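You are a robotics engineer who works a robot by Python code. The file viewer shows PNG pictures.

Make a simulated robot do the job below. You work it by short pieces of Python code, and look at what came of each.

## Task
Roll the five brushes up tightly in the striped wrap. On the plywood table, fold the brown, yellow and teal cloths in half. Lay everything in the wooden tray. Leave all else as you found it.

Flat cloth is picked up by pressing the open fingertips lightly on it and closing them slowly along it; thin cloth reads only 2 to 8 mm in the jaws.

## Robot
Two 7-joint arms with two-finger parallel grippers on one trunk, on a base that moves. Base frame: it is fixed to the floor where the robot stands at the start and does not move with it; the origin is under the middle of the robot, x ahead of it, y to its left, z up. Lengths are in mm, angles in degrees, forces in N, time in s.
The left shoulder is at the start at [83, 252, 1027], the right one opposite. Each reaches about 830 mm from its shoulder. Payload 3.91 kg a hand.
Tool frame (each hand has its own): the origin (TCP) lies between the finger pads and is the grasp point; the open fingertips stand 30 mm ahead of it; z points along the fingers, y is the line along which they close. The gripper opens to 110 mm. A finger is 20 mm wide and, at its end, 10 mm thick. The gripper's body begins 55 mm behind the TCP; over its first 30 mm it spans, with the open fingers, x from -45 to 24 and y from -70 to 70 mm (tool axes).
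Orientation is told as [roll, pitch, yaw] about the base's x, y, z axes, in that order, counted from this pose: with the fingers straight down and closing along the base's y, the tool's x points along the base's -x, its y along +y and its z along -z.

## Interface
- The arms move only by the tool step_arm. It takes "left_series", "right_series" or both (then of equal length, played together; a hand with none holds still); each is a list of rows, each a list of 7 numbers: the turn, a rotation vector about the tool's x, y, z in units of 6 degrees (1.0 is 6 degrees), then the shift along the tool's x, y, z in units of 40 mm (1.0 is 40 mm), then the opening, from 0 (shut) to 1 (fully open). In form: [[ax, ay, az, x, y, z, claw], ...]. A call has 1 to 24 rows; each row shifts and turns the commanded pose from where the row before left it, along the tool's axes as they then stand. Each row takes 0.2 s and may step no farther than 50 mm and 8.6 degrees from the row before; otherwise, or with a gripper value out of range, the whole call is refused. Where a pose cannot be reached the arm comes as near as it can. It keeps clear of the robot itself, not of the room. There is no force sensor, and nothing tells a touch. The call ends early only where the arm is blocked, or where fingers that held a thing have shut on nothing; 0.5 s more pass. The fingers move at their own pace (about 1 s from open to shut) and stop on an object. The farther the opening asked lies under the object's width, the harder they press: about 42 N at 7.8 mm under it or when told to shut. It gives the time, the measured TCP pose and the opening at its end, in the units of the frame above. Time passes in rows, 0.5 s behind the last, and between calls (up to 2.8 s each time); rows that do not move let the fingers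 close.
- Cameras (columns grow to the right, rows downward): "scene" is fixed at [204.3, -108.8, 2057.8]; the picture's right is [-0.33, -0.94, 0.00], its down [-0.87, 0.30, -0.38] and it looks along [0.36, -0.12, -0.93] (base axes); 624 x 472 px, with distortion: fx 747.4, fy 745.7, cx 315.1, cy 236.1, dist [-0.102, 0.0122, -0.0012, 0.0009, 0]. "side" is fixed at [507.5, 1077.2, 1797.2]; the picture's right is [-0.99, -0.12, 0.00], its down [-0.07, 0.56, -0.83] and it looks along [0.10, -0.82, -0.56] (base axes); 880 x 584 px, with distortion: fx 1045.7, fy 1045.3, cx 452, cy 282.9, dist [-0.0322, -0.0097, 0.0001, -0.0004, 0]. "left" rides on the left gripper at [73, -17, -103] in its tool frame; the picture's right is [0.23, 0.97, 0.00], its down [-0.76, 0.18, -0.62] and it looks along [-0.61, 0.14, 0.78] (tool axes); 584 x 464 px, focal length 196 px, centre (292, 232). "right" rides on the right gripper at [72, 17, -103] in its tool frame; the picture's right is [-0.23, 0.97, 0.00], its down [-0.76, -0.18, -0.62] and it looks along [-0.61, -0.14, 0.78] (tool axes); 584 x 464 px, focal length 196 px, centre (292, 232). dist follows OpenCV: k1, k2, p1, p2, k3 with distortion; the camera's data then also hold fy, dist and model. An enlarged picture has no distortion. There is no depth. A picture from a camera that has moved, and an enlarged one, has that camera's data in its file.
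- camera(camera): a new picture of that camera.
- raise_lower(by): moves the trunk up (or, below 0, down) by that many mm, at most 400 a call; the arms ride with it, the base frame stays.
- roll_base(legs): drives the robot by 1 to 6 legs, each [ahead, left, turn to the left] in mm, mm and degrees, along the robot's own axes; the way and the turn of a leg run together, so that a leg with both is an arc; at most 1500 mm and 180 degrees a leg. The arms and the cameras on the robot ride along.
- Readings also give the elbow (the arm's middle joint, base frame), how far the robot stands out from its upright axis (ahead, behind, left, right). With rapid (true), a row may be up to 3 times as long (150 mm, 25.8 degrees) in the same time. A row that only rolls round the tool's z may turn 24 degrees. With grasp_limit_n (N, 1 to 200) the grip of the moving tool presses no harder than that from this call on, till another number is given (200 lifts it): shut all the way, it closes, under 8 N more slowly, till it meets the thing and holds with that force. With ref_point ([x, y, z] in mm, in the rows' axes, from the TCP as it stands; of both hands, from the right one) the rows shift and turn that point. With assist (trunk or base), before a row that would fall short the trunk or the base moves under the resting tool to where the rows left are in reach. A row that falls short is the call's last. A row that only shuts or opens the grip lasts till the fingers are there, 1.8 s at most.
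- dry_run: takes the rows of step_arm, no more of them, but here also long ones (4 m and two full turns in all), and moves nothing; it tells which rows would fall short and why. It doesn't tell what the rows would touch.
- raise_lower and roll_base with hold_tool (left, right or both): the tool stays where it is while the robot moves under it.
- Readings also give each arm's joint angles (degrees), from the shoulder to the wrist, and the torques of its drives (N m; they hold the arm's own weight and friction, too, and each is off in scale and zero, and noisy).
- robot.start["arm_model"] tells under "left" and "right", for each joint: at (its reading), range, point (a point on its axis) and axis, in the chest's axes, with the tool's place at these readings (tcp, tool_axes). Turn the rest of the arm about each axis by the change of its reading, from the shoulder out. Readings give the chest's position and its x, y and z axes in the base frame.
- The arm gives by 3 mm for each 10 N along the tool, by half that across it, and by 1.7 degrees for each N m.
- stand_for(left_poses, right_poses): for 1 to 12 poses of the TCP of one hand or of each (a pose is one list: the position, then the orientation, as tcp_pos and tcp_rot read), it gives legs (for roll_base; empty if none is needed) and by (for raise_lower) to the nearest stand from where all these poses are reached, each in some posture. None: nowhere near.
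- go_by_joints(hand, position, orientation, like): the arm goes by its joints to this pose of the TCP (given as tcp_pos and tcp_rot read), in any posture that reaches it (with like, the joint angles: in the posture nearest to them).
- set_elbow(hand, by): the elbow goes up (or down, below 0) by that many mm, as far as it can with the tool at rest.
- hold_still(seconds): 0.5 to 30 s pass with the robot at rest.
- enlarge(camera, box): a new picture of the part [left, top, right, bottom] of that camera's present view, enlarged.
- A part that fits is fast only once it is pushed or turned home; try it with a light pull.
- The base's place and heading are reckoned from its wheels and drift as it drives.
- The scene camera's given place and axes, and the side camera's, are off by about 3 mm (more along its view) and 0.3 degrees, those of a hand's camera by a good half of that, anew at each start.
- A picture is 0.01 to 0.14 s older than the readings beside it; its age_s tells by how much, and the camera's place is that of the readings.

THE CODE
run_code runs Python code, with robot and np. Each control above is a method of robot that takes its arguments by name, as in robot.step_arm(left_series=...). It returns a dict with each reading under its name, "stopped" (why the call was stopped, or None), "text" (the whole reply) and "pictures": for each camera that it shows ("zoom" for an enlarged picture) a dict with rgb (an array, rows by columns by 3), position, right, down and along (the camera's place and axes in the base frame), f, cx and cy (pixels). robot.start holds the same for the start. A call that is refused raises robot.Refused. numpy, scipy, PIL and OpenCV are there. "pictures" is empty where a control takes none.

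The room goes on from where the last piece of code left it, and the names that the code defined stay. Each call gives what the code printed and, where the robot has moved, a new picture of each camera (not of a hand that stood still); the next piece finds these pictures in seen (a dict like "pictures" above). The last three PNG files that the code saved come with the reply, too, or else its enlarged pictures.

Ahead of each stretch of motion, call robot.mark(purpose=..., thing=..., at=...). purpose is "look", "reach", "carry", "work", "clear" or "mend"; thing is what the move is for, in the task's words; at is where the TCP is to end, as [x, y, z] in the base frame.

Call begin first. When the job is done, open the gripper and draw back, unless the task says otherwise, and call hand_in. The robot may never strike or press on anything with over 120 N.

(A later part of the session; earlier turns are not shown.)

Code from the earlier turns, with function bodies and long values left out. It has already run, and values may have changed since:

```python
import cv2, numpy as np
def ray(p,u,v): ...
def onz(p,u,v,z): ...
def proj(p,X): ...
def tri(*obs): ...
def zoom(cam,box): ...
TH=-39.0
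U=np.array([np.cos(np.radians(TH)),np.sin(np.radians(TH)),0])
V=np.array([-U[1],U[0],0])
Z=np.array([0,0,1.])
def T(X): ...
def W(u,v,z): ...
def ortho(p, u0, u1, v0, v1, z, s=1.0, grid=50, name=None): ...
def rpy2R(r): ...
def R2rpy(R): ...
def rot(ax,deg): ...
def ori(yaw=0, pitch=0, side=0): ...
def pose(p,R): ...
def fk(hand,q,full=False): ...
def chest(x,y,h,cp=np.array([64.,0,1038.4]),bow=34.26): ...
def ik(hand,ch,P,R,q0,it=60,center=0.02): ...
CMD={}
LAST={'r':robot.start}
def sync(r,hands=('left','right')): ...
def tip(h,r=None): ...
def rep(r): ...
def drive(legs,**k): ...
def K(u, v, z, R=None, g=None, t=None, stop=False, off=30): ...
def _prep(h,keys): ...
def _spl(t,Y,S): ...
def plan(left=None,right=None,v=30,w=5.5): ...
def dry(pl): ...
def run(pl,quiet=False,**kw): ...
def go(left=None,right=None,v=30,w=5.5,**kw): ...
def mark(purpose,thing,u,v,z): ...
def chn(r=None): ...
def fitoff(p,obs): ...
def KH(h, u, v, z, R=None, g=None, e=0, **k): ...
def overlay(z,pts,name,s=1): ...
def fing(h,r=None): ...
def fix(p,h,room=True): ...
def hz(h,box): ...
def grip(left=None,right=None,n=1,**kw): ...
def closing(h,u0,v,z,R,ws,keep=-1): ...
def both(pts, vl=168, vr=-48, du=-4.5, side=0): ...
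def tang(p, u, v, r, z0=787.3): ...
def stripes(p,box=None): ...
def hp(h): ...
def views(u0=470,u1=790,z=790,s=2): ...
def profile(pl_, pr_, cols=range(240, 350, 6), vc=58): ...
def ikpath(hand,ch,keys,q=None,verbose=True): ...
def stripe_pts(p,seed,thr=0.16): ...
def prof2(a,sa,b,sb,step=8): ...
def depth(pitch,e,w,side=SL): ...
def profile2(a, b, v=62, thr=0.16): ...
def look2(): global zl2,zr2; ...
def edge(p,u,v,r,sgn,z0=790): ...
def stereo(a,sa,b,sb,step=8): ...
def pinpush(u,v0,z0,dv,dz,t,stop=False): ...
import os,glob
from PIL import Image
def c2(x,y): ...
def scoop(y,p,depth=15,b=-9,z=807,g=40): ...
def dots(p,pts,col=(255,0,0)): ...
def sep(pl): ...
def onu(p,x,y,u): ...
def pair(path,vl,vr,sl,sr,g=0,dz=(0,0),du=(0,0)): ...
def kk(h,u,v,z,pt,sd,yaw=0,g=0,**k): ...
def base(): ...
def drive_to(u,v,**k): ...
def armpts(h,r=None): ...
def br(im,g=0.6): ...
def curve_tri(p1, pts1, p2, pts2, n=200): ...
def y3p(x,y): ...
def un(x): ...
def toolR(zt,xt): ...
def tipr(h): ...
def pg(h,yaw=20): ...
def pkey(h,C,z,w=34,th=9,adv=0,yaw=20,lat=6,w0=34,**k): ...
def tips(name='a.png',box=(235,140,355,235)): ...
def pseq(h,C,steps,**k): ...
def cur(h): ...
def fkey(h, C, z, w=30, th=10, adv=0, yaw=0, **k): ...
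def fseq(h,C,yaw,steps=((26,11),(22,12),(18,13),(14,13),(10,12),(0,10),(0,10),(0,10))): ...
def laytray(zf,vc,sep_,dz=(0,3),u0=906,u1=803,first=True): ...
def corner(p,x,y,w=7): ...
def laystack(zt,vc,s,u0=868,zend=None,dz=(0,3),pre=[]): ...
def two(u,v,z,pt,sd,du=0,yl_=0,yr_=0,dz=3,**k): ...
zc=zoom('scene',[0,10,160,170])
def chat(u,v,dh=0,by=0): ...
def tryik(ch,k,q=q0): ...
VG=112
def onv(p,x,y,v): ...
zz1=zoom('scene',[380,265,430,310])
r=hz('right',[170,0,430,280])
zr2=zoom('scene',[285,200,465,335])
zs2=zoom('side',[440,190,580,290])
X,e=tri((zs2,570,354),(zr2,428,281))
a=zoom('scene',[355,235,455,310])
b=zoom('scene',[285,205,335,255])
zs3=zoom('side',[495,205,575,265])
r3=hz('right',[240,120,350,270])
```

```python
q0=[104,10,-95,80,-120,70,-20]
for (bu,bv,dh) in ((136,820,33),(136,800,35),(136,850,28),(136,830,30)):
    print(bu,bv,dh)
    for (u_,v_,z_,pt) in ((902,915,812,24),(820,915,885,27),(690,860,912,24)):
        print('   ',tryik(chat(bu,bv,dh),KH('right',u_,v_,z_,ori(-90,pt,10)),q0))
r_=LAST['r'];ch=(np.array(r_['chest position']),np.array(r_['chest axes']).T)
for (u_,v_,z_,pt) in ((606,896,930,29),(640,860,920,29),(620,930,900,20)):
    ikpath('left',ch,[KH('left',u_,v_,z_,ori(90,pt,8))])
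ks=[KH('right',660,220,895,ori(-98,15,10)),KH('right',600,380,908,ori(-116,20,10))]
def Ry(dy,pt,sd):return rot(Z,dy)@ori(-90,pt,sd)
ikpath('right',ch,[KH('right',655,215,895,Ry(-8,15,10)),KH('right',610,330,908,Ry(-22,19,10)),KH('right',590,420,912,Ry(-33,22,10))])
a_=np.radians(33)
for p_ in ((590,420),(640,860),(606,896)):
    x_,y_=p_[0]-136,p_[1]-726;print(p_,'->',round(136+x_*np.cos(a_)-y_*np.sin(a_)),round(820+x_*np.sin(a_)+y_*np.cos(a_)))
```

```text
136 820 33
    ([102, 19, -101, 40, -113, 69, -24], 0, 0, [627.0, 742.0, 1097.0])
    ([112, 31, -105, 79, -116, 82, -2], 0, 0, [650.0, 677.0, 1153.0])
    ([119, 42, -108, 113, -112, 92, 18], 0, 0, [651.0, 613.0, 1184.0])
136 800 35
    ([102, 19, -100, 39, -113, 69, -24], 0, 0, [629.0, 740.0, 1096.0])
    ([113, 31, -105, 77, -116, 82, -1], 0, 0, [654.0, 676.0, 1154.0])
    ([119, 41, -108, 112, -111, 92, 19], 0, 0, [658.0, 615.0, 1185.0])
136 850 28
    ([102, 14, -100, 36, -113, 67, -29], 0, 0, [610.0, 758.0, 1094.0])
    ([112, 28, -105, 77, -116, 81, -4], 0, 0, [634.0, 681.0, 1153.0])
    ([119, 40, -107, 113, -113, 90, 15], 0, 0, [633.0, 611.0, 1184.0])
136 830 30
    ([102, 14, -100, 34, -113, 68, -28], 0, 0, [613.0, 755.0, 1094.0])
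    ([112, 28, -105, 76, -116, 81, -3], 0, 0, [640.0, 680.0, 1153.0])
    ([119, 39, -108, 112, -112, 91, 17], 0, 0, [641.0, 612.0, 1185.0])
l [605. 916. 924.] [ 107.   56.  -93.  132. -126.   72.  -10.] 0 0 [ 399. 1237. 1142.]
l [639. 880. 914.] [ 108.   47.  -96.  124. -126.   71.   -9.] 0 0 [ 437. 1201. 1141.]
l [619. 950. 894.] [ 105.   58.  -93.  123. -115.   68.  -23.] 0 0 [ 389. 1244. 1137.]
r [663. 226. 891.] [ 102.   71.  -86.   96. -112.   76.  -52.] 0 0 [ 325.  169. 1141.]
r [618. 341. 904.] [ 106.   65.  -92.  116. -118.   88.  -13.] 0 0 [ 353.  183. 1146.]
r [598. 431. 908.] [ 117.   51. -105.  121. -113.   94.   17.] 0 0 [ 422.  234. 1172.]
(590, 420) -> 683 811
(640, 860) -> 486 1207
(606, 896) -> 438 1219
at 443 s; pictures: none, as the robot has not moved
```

```python
zb=zoom('scene',[0,370,136,472]);Image.fromarray(br(zb['rgb'],.6)).save('a.png')
for z_ in (200,400,600,750):print(z_,[T(onz(zb,*p_,z_)).round().tolist() for p_ in [(300,270),(430,340),(560,420)]])
print([k for k in ('S0','b1','b2','b3','b4','y1','y2','y3','g0','g1','s4','s5','sa','sb','se','sf','sc_','sA','sB') if k in globals() and isinstance(globals()[k],dict)])
print(sorted(glob.glob('*.png'))[:80])
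print(robot.start['text'][:1500])
```

```text
200 [[245.0, 709.0, 200.0], [236.0, 624.0, 200.0], [221.0, 538.0, 200.0]]
400 [[243.0, 638.0, 400.0], [235.0, 562.0, 400.0], [222.0, 485.0, 400.0]]
600 [[241.0, 566.0, 600.0], [234.0, 499.0, 600.0], [223.0, 431.0, 600.0]]
750 [[240.0, 512.0, 750.0], [233.0, 452.0, 750.0], [223.0, 392.0, 750.0]]
['S0', 'b1', 'b2', 'b3', 'b4', 'y1', 'y2', 'y3', 's4', 's5', 'sa', 'sb', 'se', 'sf', 'sc_', 'sA', 'sB']
['a.png', 'b.png', 'c.png', 'h.png', 'o1.png', 'o2.png', 'o3.png', 's.png', 'z.png']
clock: 0.0
left_tcp_pos: [441.0, 192.8, 1023.3]
left_tcp_rot: [0.0, 0.1, 0.5]
left_grip_width: 109.9
left_joint angles: [151.5, 44.7, -89.8, 112.0, -64.4, 100.4, -109.8]
left_joint torques: [14.54, -0.09, 6.45, -3.88, -0.06, 0.06, 0.27]
left_elbow: [312.0, 465.0, 1145.1]
right_tcp_pos: [285.8, -442.2, 998.2]
right_tcp_rot: [-0.2, -0.4, -0.3]
right_grip_width: 109.9
right_joint angles: [86.0, 112.2, -26.7, 131.2, -62.0, 100.2, -150.4]
right_joint torques: [2.29, 8.25, 6.97, -2.94, 0.0, 0.03, -0.04]
right_elbow: [9.9, -565.0, 1117.8]
trunk travel left (down, up): [-288.0, 227.0]
robot x, y, heading: [2.1, 3.1, -0.0]
stands out: [490.0, 320.0, 530.0, 640.0]
chest position: [66.1, 0.1, 1038.4]
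chest axes: [[0.8265, 0.0, -0.5629], [0.0, 1.0, 0.0], [0.5629, 0.0, 0.8265]]
at 443 s; pictures: a.png
```

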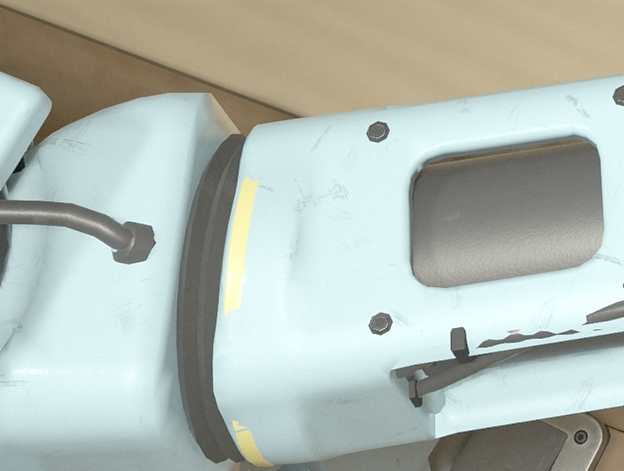

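```python
kr=[KH('right',655,215,888,Ry(-8,15,10),4),KH('right',612,330,895,Ry(-20,19,10),4),KH('right',592,425,897,Ry(-29,22,10),4)]
kl=[KH('left',690,1000,908,ori(90,29,8),20),KH('left',655,935,918,ori(90,29,8),30),KH('left',632,885,924,ori(90,29,8),40)]
pl=plan(left=kl,right=kr,v=22,w=3.5)
d=dry(pl)
if 'every row' in d['text']:
    run(pl)
    zr2=zoom('scene',[60,170,300,350]);Image.fromarray(br(zr2['rgb'],1.0)).save('b.png')
    print(LAST['r']['stands out'],armpts('right'))
```

```text
dry 15 rows: every row is in reach
left tip [631.2 904.9 919. ] w 40.2 err [0.2 0.4 0.8] [-0.1  0.   0.3] elb [ 427. 1208. 1214.] q [128, 48, -119, 126, -123, 58, -2]
right tip [600.8 437.  893.2] w 14.0 err [0.8 1.2 0.5] [0.1 0.1 0.1] elb [ 419.  233. 1137.] q [107, 51, -96, 121, -119, 97, 12]
t 447.3 chest [ 171.8  725.1 1175.4]
[520.0, 280.0, 560.0, 560.0] [[190.0, 543.0, 1167.0], [189.0, 473.0, 1167.0], [252.0, 395.0, 1160.0], [419.0, 232.0, 1137.0], [479.0, 314.0, 1120.0], [548.0, 509.0, 1094.0], [562.0, 491.0, 1044.0]]
at 448 s; pictures: scene, right, left, side, b.png
```

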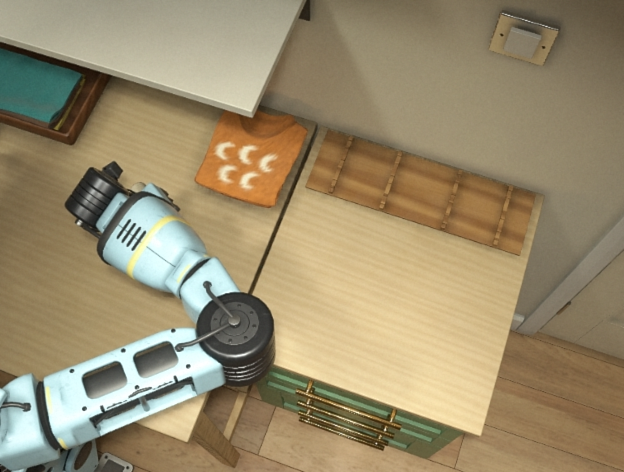

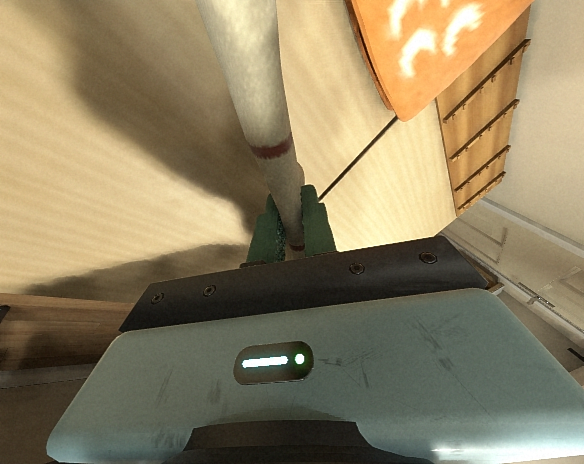

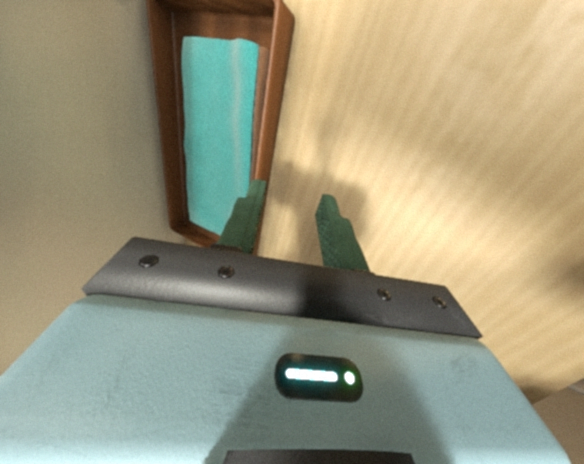

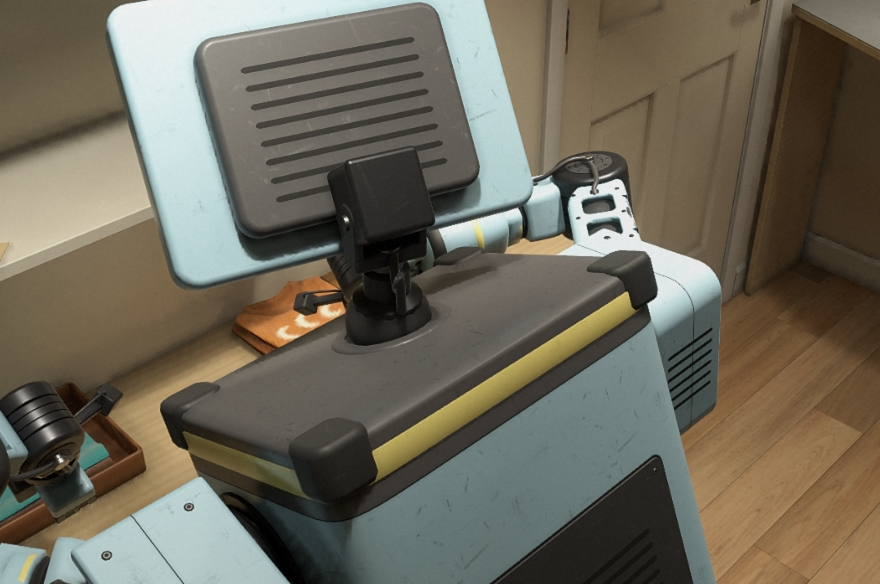

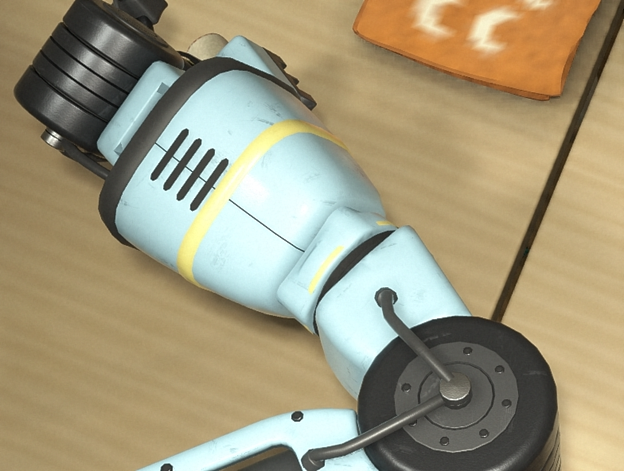

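```python
bu,bv,bh=base();dh=30.
a_=np.radians(bh-TH);dU,dV=140-bu,832-bv
x_,y_=dU*np.cos(a_)+dV*np.sin(a_),-dU*np.sin(a_)+dV*np.cos(a_)
hh=np.radians(dh/2);k_=np.sin(hh)/hh
leg=[(x_*np.cos(hh)+y_*np.sin(hh))/k_,(-x_*np.sin(hh)+y_*np.cos(hh))/k_,dh];print(leg)
mark('carry','roll of brushes in the striped wrap',690,800,925)
drive([leg]);CMD['right'][2]=4.;CMD['left'][2]=40.
print(armpts('right'),armpts('left'))
```

```text
[np.float64(31.451632843635437), np.float64(102.58498745233868), 30.0]
left tip [ 475.4 1237.   919.2] w 40.2 err [0. 0. 0.] [0. 0. 0.] elb [ 147. 1397. 1214.] q [128, 48, -118, 126, -123, 58, -2]
right tip [685.2 817.9 893.4] w 13.8 err [0. 0. 0.] [0. 0. 0.] elb [ 632.  550. 1137.] q [107, 51, -96, 121, -119, 97, 12]
t 455.1 chest [ 169.2  850.  1175.3]
base [141.1 832.    0. ] -8.7 [520.0, 280.0, 560.0, 560.0]
[[276.0, 702.0, 1167.0], [312.0, 641.0, 1167.0], [405.0, 605.0, 1160.0], [632.0, 549.0, 1137.0], [642.0, 650.0, 1120.0], [603.0, 854.0, 1094.0], [624.0, 845.0, 1044.0]] [[94.0, 1017.0, 1167.0], [58.0, 1077.0, 1167.0], [76.0, 1174.0, 1184.0], [146.0, 1396.0, 1214.0], [232.0, 1351.0, 1180.0], [369.0, 1210.0, 1110.0], [395.0, 1217.0, 1062.0]]
at 455 s; pictures: scene, right, left, side
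```

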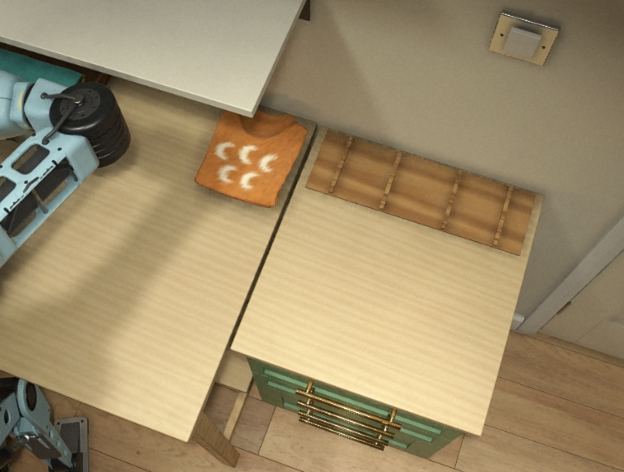

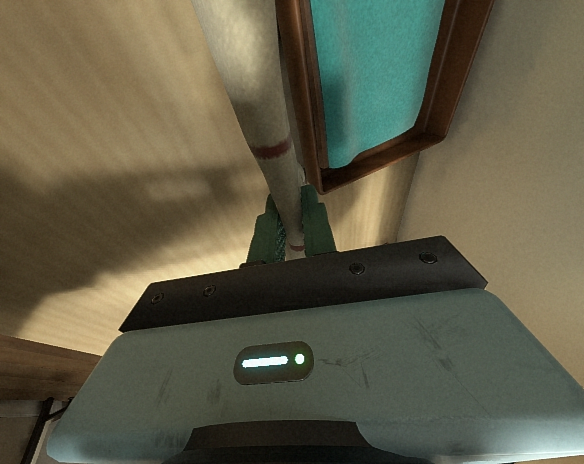

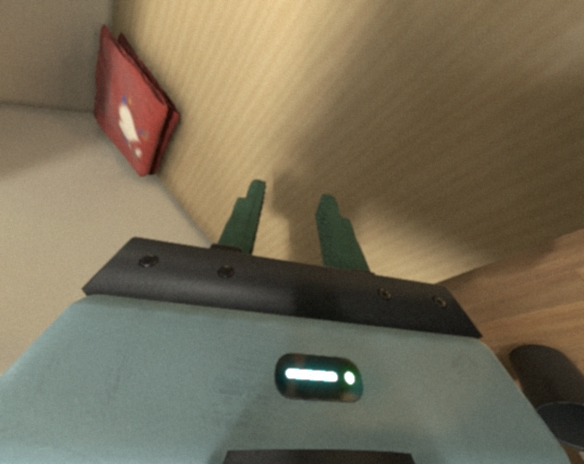

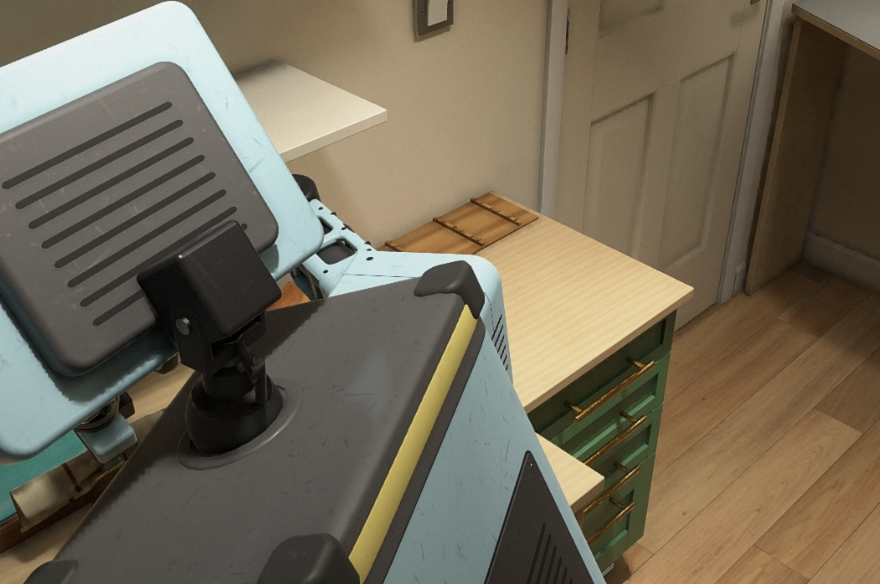

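```python
R_=hp('right')
Image.fromarray(np.hstack([br(ortho(R_,680,970,720,960,825,2.4,20),.7),br(ortho(zc,680,970,720,960,825,2.4,20),.7)])).save('a.png')
zs=zoom('side',[0,390,190,560]);Image.fromarray(br(zs['rgb'],.6)).save('b.png')
r=hz('right',[270,60,480,220]);Image.fromarray(br(r['rgb'],.6)).save('c.png')
print(tipr('right'))
```

```text
(array([677.2, 807.1, 897.7]), array([[ 0. ,  1. , -0.2],
       [ 0.9,  0. ,  0.4],
       [ 0.4, -0.2, -0.9]]), 13.8)
at 456 s; pictures: a.png, b.png, c.png
```

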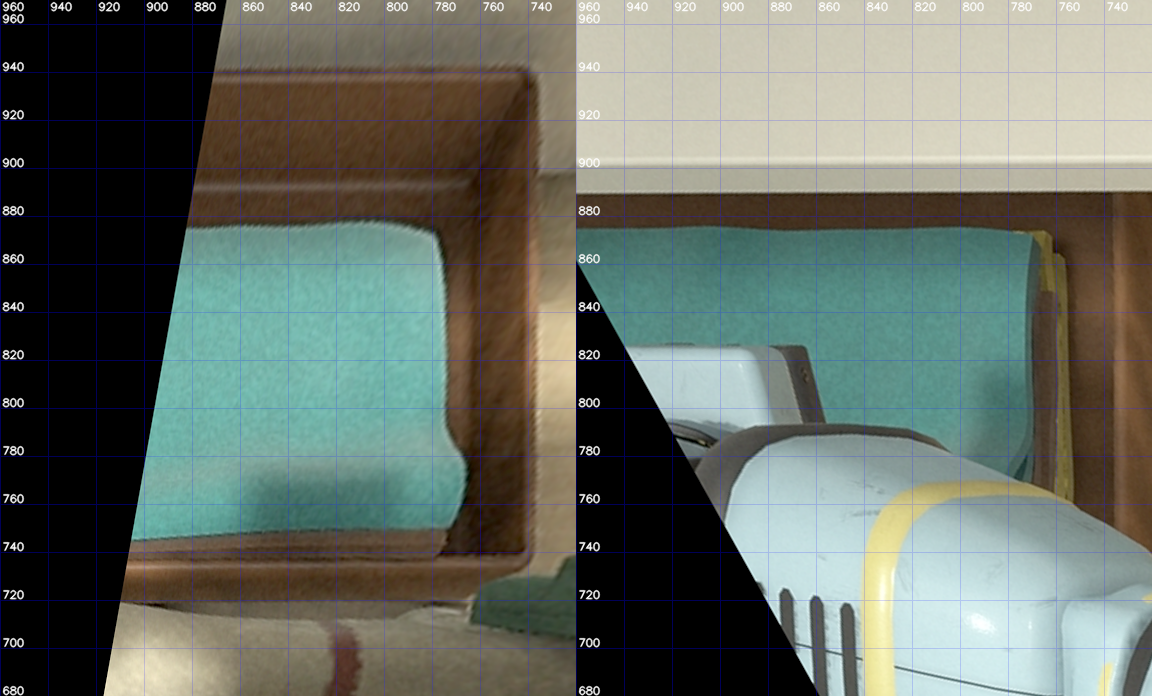

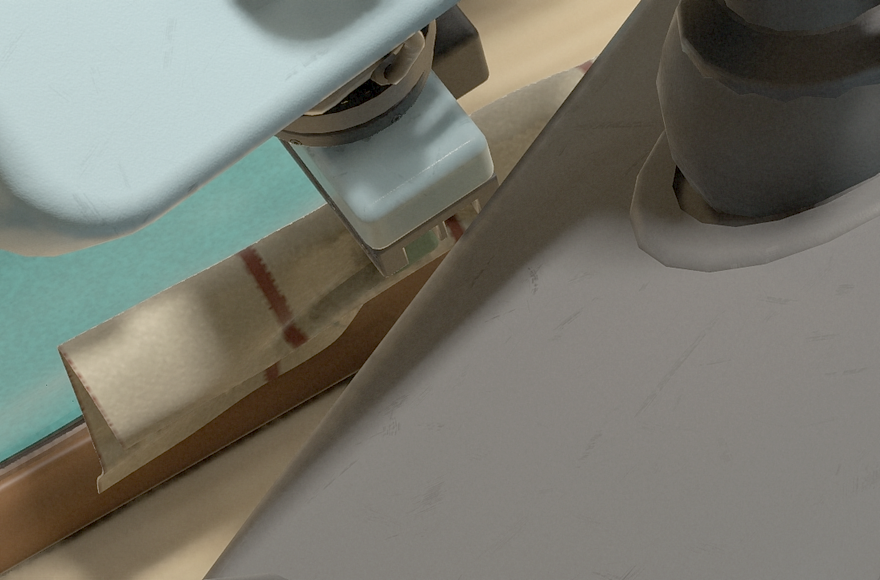

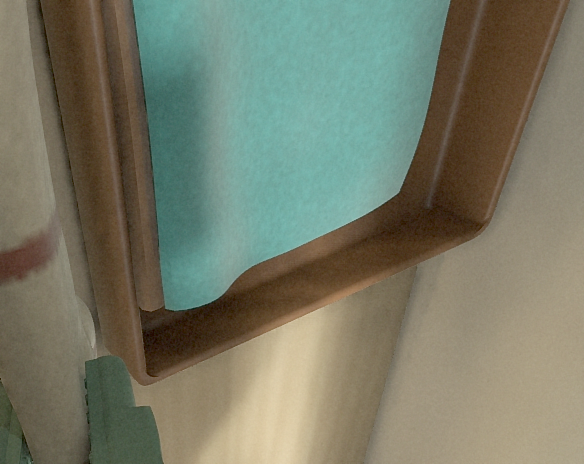

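```python
for uu in (668,680):print('top',uu,[onu(zs,*p_,uu).round().tolist() for p_ in [(60,347),(245,248),(585,62)]])
for uu in (660,675):print('tube low',uu,[onu(zs,*p_,uu).round().tolist() for p_ in [(122,443),(300,345)]])
for uu in (685,700):print('tail',uu,[onu(zs,*p_,uu).round().tolist() for p_ in [(100,492),(268,381),(345,335)]])
print('back floor line',[T(onz(r,*p_,796)).round().tolist() for p_ in [(428,205),(455,110),(485,10)]])
print('teal hem',[T(onz(r,*p_,819)).round().tolist() for p_ in [(400,192),(428,100),(449,5)]])
print('rim',[T(onz(r,*p_,825)).round().tolist() for p_ in [(486,226),(560,20),(146,377),(105,200)]])
def RK(u,v,z,pt,g=4,sd=10,dy=0,**k):return KH('right',u,v,z,Ry(dy,pt,sd),g,**k)
ks=[RK(712,860,912,26),RK(770,903,912,28),RK(828,915,890,27),RK(872,915,860,26),RK(897,915,836,25),RK(903,915,820,24)]
r_=LAST['r'];ch=(np.array(r_['chest position']),np.array(r_['chest axes']).T)
ikpath('right',ch,ks);d=dry(plan(right=ks,v=18))
```

```text
top 668 [[668.0, 928.0, 936.0], [668.0, 861.0, 936.0], [668.0, 727.0, 938.0]]
top 680 [[680.0, 925.0, 925.0], [680.0, 858.0, 925.0], [680.0, 721.0, 927.0]]
tube low 660 [[660.0, 921.0, 890.0], [660.0, 855.0, 890.0]]
tube low 675 [[675.0, 917.0, 876.0], [675.0, 850.0, 876.0]]
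tail 685 [[685.0, 927.0, 851.0], [685.0, 861.0, 858.0], [685.0, 831.0, 860.0]]
tail 700 [[700.0, 923.0, 836.0], [700.0, 857.0, 844.0], [700.0, 826.0, 845.0]]
back floor line [[932.0, 744.0, 796.0], [933.0, 789.0, 796.0], [934.0, 826.0, 796.0]]
teal hem [[881.0, 774.0, 819.0], [885.0, 810.0, 819.0], [883.0, 841.0, 819.0]]
rim [[942.0, 738.0, 825.0], [941.0, 822.0, 825.0], [738.0, 742.0, 825.0], [730.0, 824.0, 825.0]]
r [720. 871. 908.] [ 118.   40. -107.  110. -115.   91.   15.] 0 0 [ 644.  611. 1179.]
r [778. 914. 908.] [ 117.   33. -107.   93. -115.   87.    7.] 0 0 [ 645.  655. 1177.]
r [836. 926. 886.] [ 113.   28. -105.   76. -116.   81.   -4.] 0 0 [ 643.  680. 1156.]
r [880. 926. 856.] [ 108.   24. -103.   60. -115.   75.  -14.] 0 0 [ 638.  705. 1131.]
r [905. 926. 832.] [ 105.   19. -101.   46. -114.   71.  -22.] 0 0 [ 629.  731. 1111.]
r [911. 926. 816.] [ 103.   16. -101.   39. -113.   69.  -26.] 0 0 [ 622.  746. 1100.]
dry 18 rows: every row is in reach
at 456 s; pictures: scene, side
```

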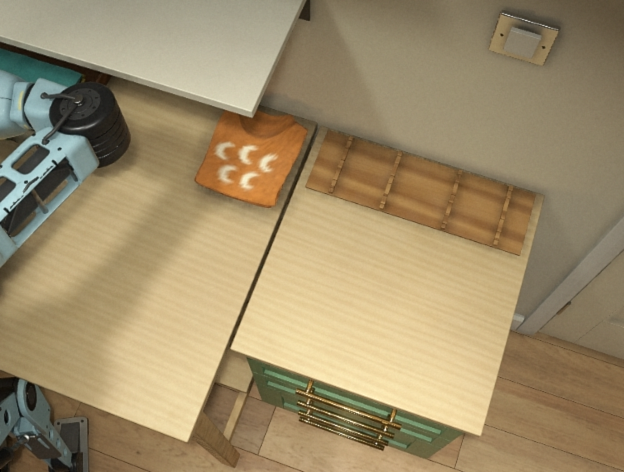

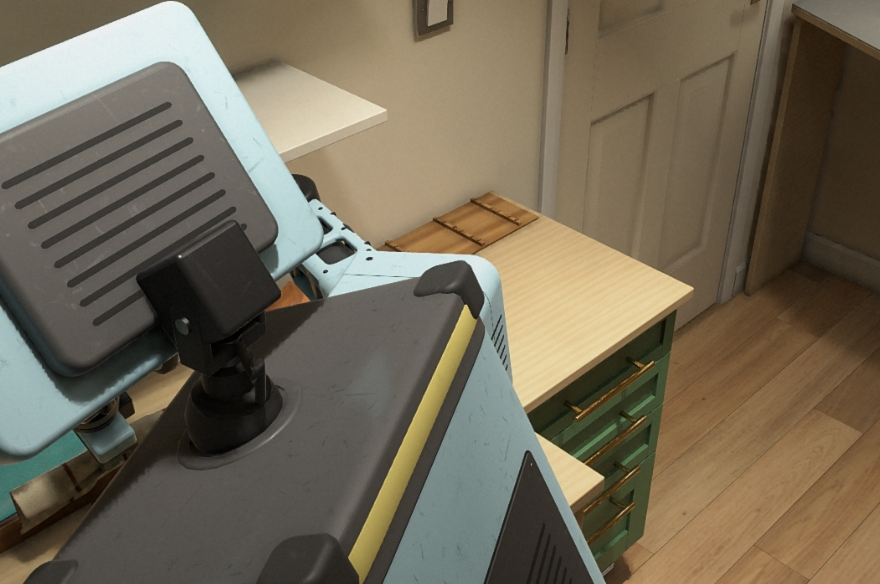

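```python
ze=zoom('scene',[0,30,180,180]);Image.fromarray(ze['rgb']).save('a.png')
Image.fromarray(ortho(ze,520,780,440,760,1185,2.4,20)).save('b.png')
zs4=zoom('side',[230,130,410,270]);Image.fromarray(br(zs4['rgb'],.7)).save('c.png')
print(LAST['r']['right_elbow'],T(LAST['r']['right_elbow']))
cp=np.array(LAST['r']['chest position']);cR=np.array(LAST['r']['chest axes']).T
p,R__,pts,axs=fk('right',LAST['r']['right_joint angles'],True);print('elbow axis',T(cR@axs[3]))
```

```text
[837.0, 30.1, 1137.1] [ 631.5  550.1 1137.1]
elbow axis [0.1 0.2 1. ]
at 456 s; pictures: a.png, b.png, c.png
```

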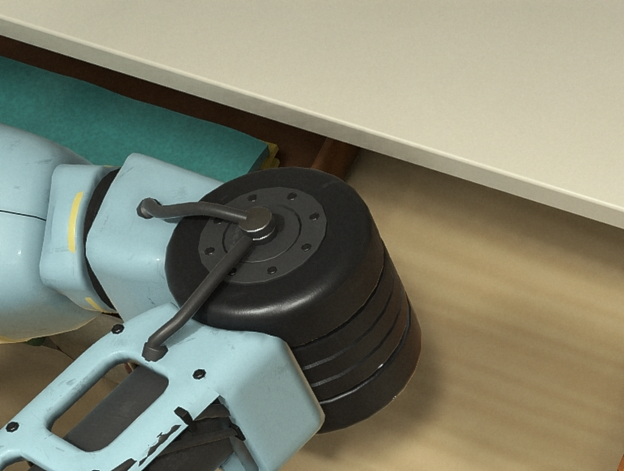

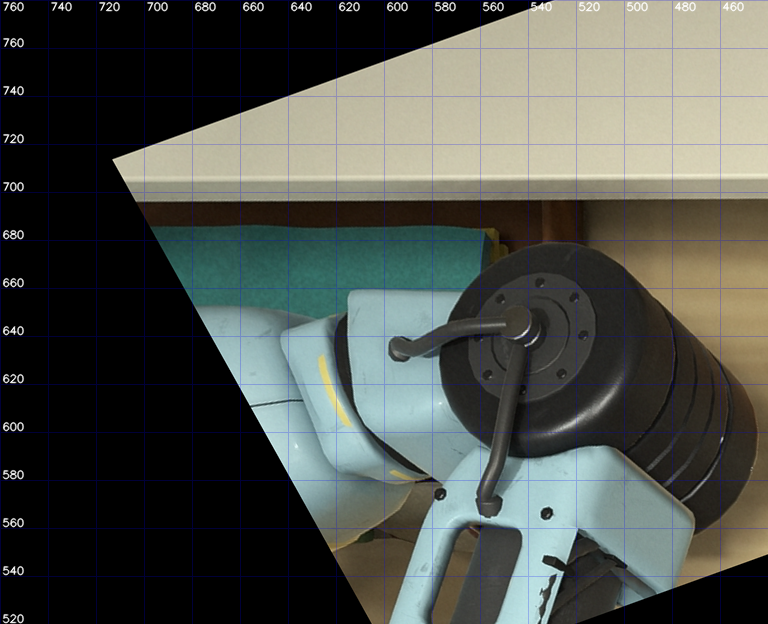

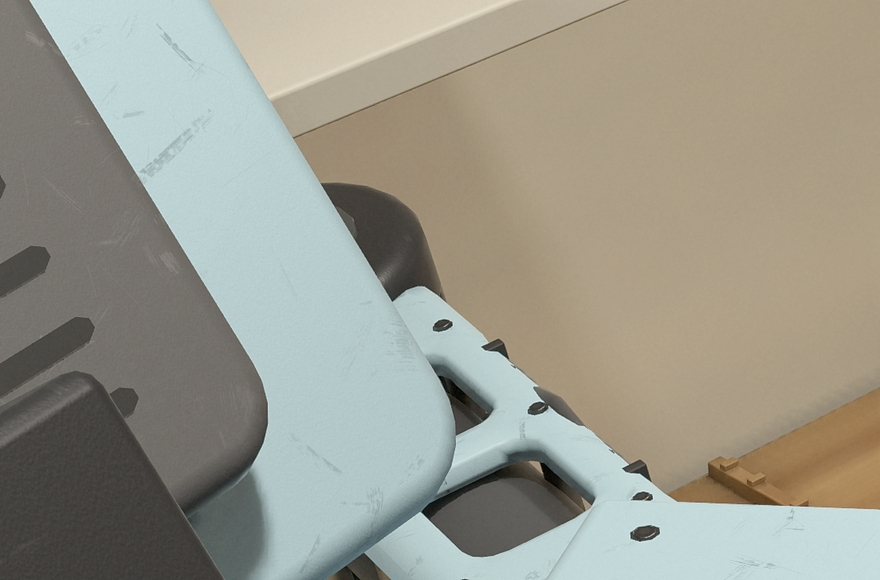

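```python
r_=robot.set_elbow(hand='right',by=-55);LAST['r']=r_;rep(r_)
sync(r_,['right']);CMD['right'][2]=4.
if T(r_['right_elbow'])[2]<1100 and r_['right_grip_width']>10:
    mark('carry','roll of brushes in the striped wrap',895,917,845)
    ks=[RK(712,862,908,26),RK(770,905,906,28),RK(828,917,886,27)]
    pl=plan(right=ks,v=18);d=dry(pl)
    if 'every row' in d['text']:
        run(pl)
        r=hz('right',[190,0,450,270]);Image.fromarray(br(r['rgb'],.6)).save('a.png')
        zs=zoom('side',[0,380,190,550]);Image.fromarray(br(zs['rgb'],.6)).save('b.png')
        ze=zoom('scene',[0,10,180,160]);Image.fromarray(br(ze['rgb'],.8)).save('c.png')
```

```text
left tip [ 475.8 1237.3  918.9] w 40.2 err [ 0.4  0.3 -0.3] [0. 0. 0.] elb [ 147. 1397. 1215.] q [128, 48, -119, 126, -123, 58, -2]
right tip [685.7 818.5 893.1] w 13.8 err [ 0.7  0.6 -0.2] [ 0.1  0.3 -0. ] elb [ 620.  547. 1078.] q [89, 50, -75, 121, -126, 107, 5]
t 456.8 chest [ 169.6  850.3 1175.5]
dry 11 rows: every row is in reach
left tip [ 475.9 1237.2  919. ] w 40.2 err [ 0.5  0.2 -0.2] [0. 0. 0.] elb [ 147. 1397. 1215.] q [128, 48, -119, 126, -123, 58, -2]
right tip [835.8 927.8 882.3] w 13.8 err [-0.3  0.1  0.6] [-0.2 -0.2 -0.1] elb [ 637.  675. 1099.] q [100, 29, -84, 76, -130, 91, -10]
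t 459.9 chest [ 169.5  850.2 1175.8]
at 461 s; pictures: scene, right, side, a.png, b.png, c.png
```

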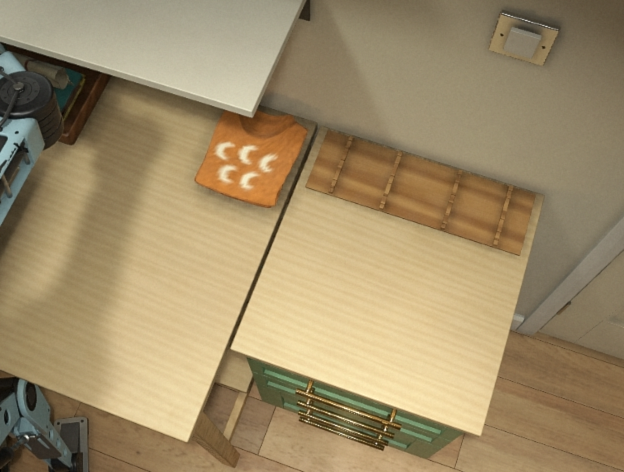

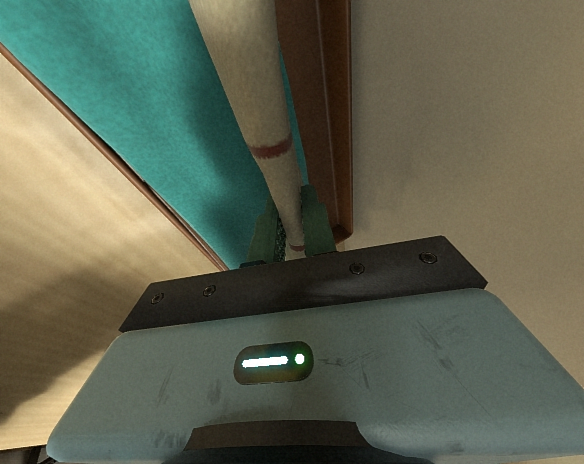

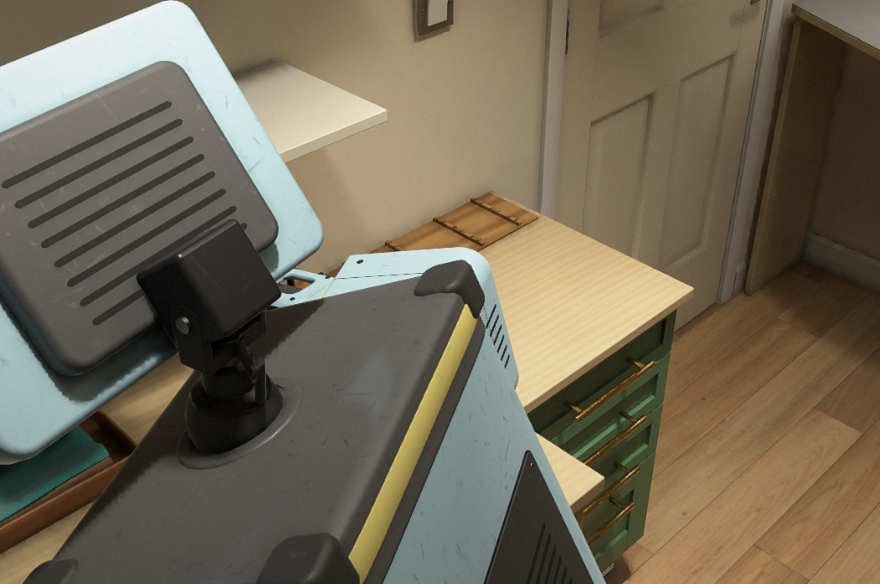

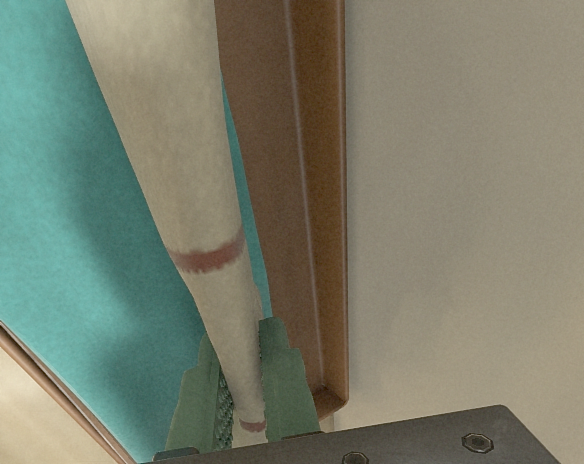

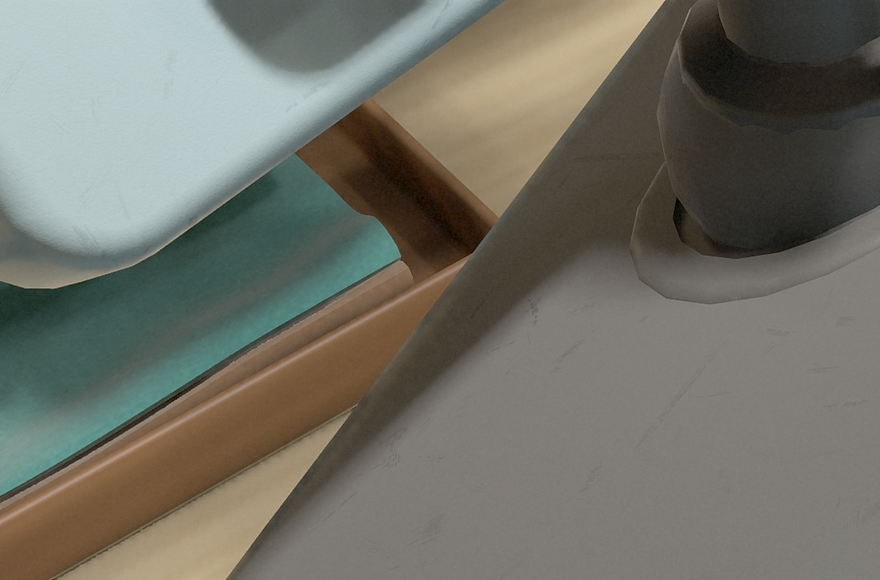

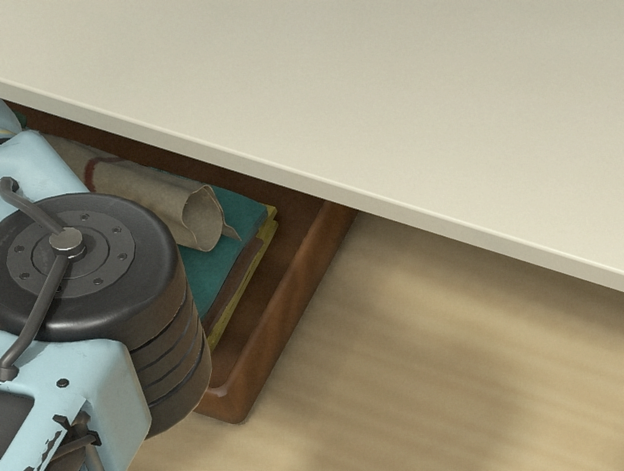

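```python
ze2=zoom('scene',[30,50,90,95]);Image.fromarray(br(ze2['rgb'],.6)).save('a.png')
def gridv(p,v,u0,u1,z0,z1,s=6,st=10):
    H=int((z1-z0)*s);Wd=int((u1-u0)*s);uu=u0+(np.arange(Wd)+.5)/s;zz_=z1-(np.arange(H)+.5)/s
    P=uu[None,:,None]*U+v*V+zz_[:,None,None]*Z;X=P-np.array(p['position']);zc_=X@np.array(p['along'])
    mx=(X@np.array(p['right'])/zc_*p['f']+p['cx']).astype(np.float32);my=(X@np.array(p['down'])/zc_*p.get('fy',p['f'])+p['cy']).astype(np.float32)
    im=br(cv2.remap(np.ascontiguousarray(p['rgb']),mx,my,cv2.INTER_CUBIC),.6).copy()
    for u in range(u0,u1+1,st*2):cv2.putText(im,str(u),(int((u-u0)*s),12),0,.4,(255,255,255),1);cv2.line(im,(int((u-u0)*s),0),(int((u-u0)*s),H),(60,60,200),1)
    for z in range(z0,z1+1,st*2):cv2.putText(im,str(z),(2,int((z1-z)*s)-2),0,.4,(255,255,255),1);cv2.line(im,(0,int((z1-z)*s)),(Wd,int((z1-z)*s)),(60,60,200),1)
    return im
Image.fromarray(gridv(ze2,773,780,920,790,930,5)).save('b.png')
```

```text
at 461 s; pictures: a.png, b.png
```

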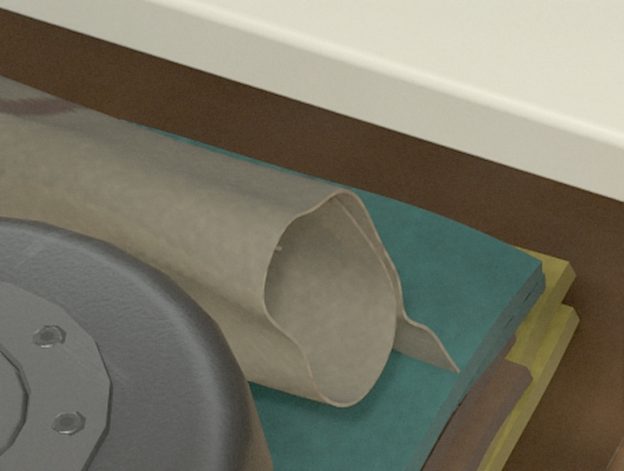

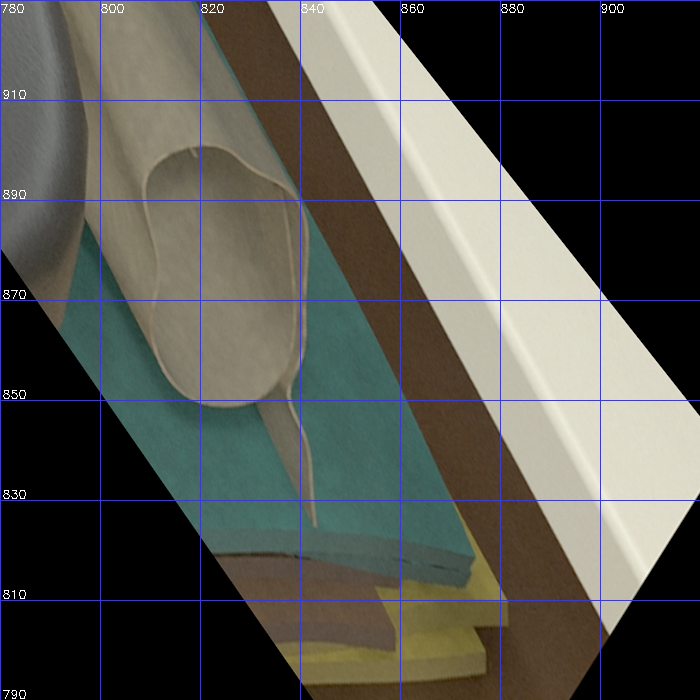

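```python
p0=robot.start['pictures']['scene'];p1=robot.start['pictures']['side']
Image.fromarray(np.hstack([ortho(p0,450,960,-180,310,787,1.5,50),ortho(p1,450,960,-180,310,787,1.5,50)])).save('a.png')
ze3=zoom('scene',[50,62,80,92]);Image.fromarray(gridv(ze3,773,800,860,815,910,9)).save('b.png')
for n_ in ('zA','zB','zC','zD','zE','zF'):
    o_=globals().get(n_)
    if isinstance(o_,dict):print(n_,o_['rgb'].shape,np.round(o_['position']),o_['f'])
```

```text
zA (580, 880, 3) [ 508. 1077. 1797.] 2754.1
zB (580, 880, 3) [ 508. 1077. 1797.] 2501.6
zC (580, 880, 3) [ 508. 1077. 1797.] 2868.1
zD (471, 624, 3) [ 204. -109. 2058.] 3319.0
zE (471, 624, 3) [ 204. -109. 2058.] 3023.8
zF (471, 624, 3) [ 204. -109. 2058.] 2472.6
at 461 s; pictures: a.png, b.png
```

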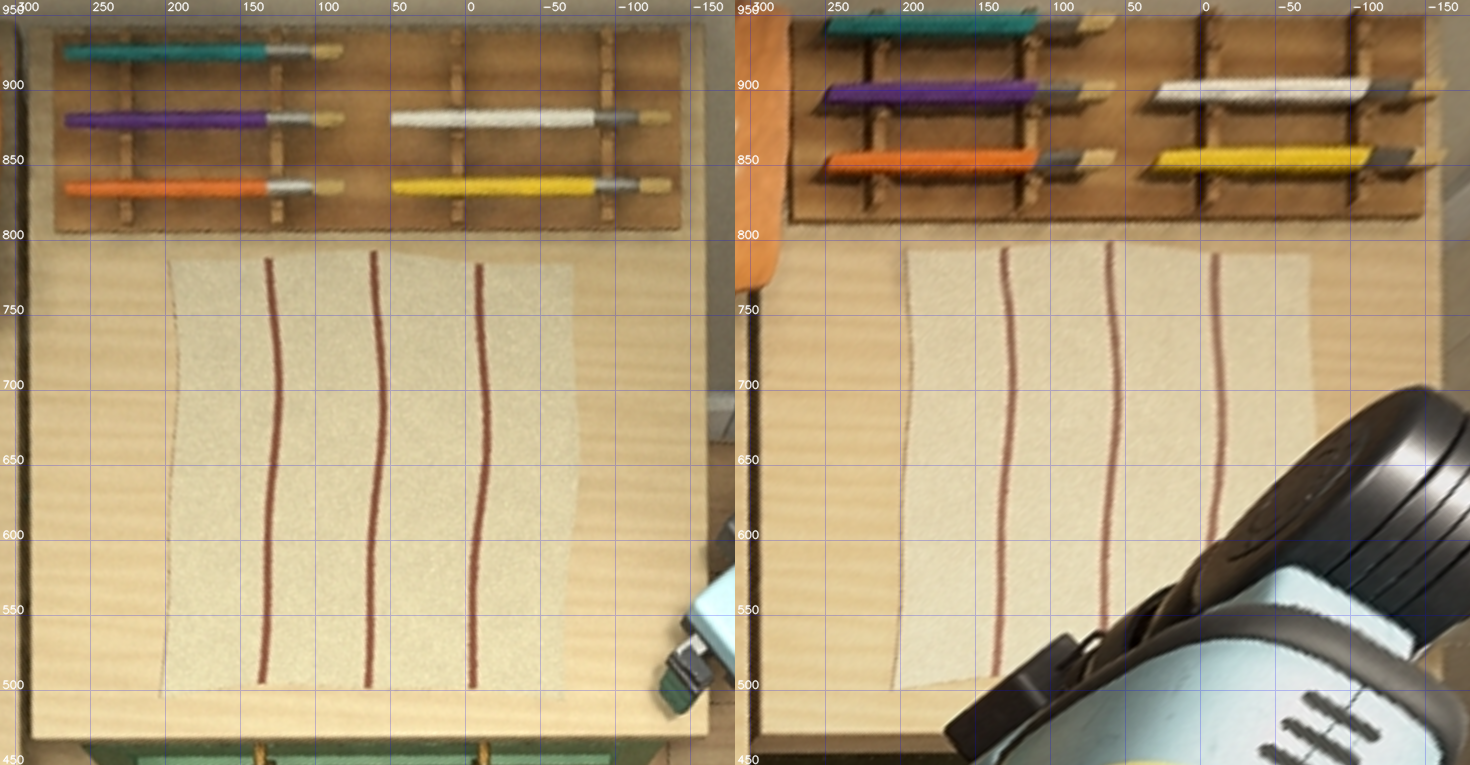

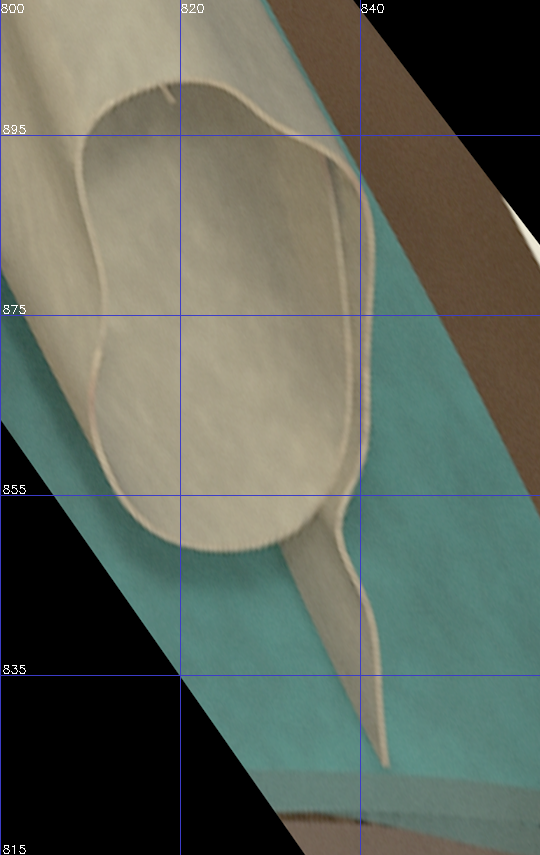

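```python
ks=[RK(846,917,868,26,sd=12),RK(868,917,859,26,sd=13),RK(886,917,855,25,sd=13),RK(898,917,847,25,sd=13),RK(905,917,834,24,sd=12),RK(907,917,819,24,sd=11)]
pl=plan(right=ks,v=10);d=dry(pl)
if 'every row' in d['text']:
    run(pl)
    r=hz('right',[190,0,450,270]);Image.fromarray(br(r['rgb'],.6)).save('a.png')
    ze2=zoom('scene',[20,35,110,110]);Image.fromarray(br(ze2['rgb'],.6)).save('b.png')
    print(tipr('right')[0])
```

```text
dry 11 rows: every row is in reach
left tip [ 475.8 1237.3  919. ] w 40.2 err [ 0.4  0.3 -0.2] [0. 0. 0.] elb [ 147. 1397. 1215.] q [128, 48, -119, 126, -123, 58, -2]
right tip [915.2 927.9 815.2] w 13.8 err [-0.   0.1  0.4] [-0.2 -0.4  0.2] elb [ 613.  758. 1080.] q [98, 14, -84, 34, -128, 73, -31]
t 463.5 chest [ 169.4  850.3 1175.8]
[907.2 917.1 819.5]
at 464 s; pictures: scene, right, side, a.png, b.png
```

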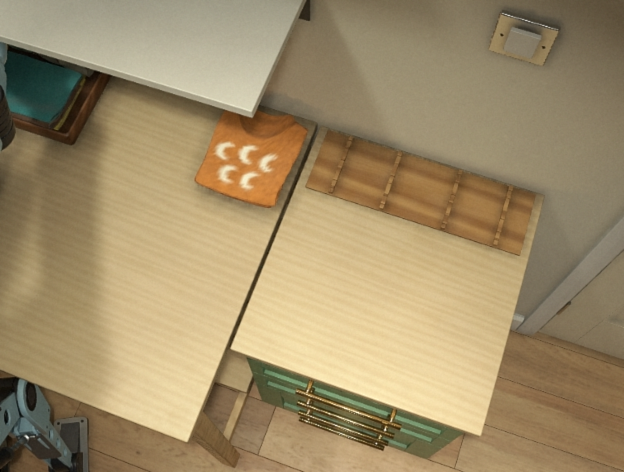

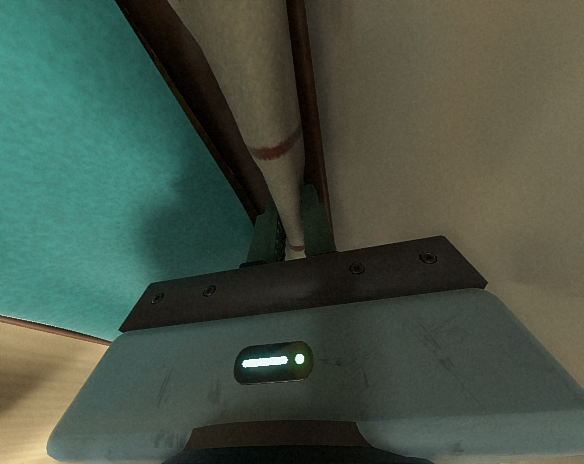

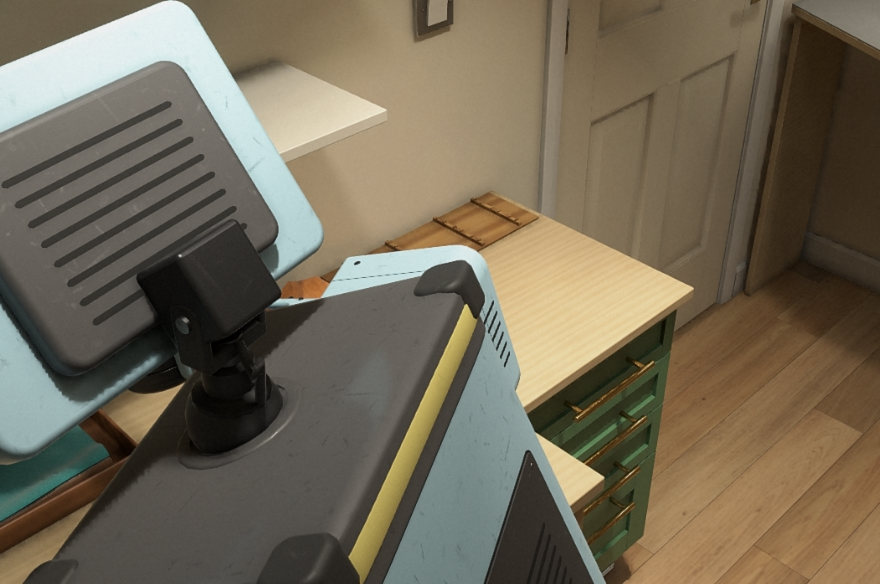

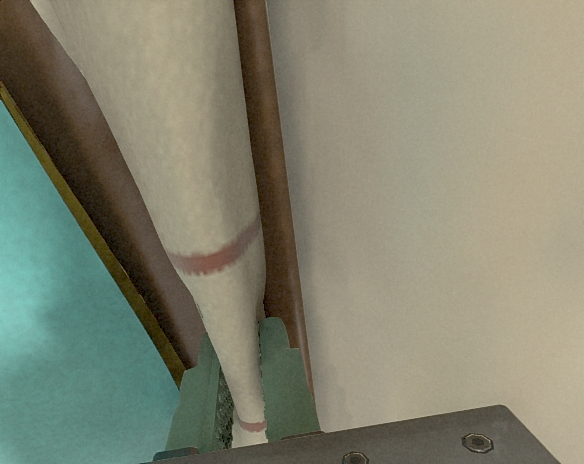

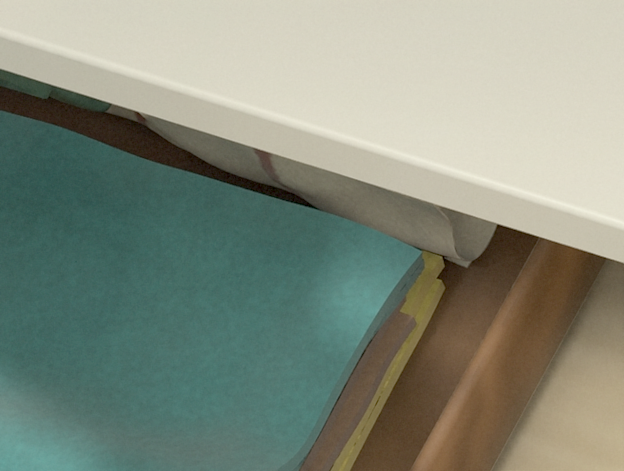

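```python
ze3=zoom('scene',[65,55,105,90]);Image.fromarray(gridv(ze3,772,850,950,780,860,8)).save('a.png')
r2=hz('right',[110,0,350,200]);Image.fromarray(br(r2['rgb'],.55)).save('b.png')
R_=hp('right');Image.fromarray(br(ortho(R_,850,960,900,1070,800,5,20),.5)).save('c.png')
```

```text
at 464 s; pictures: a.png, b.png, c.png
```

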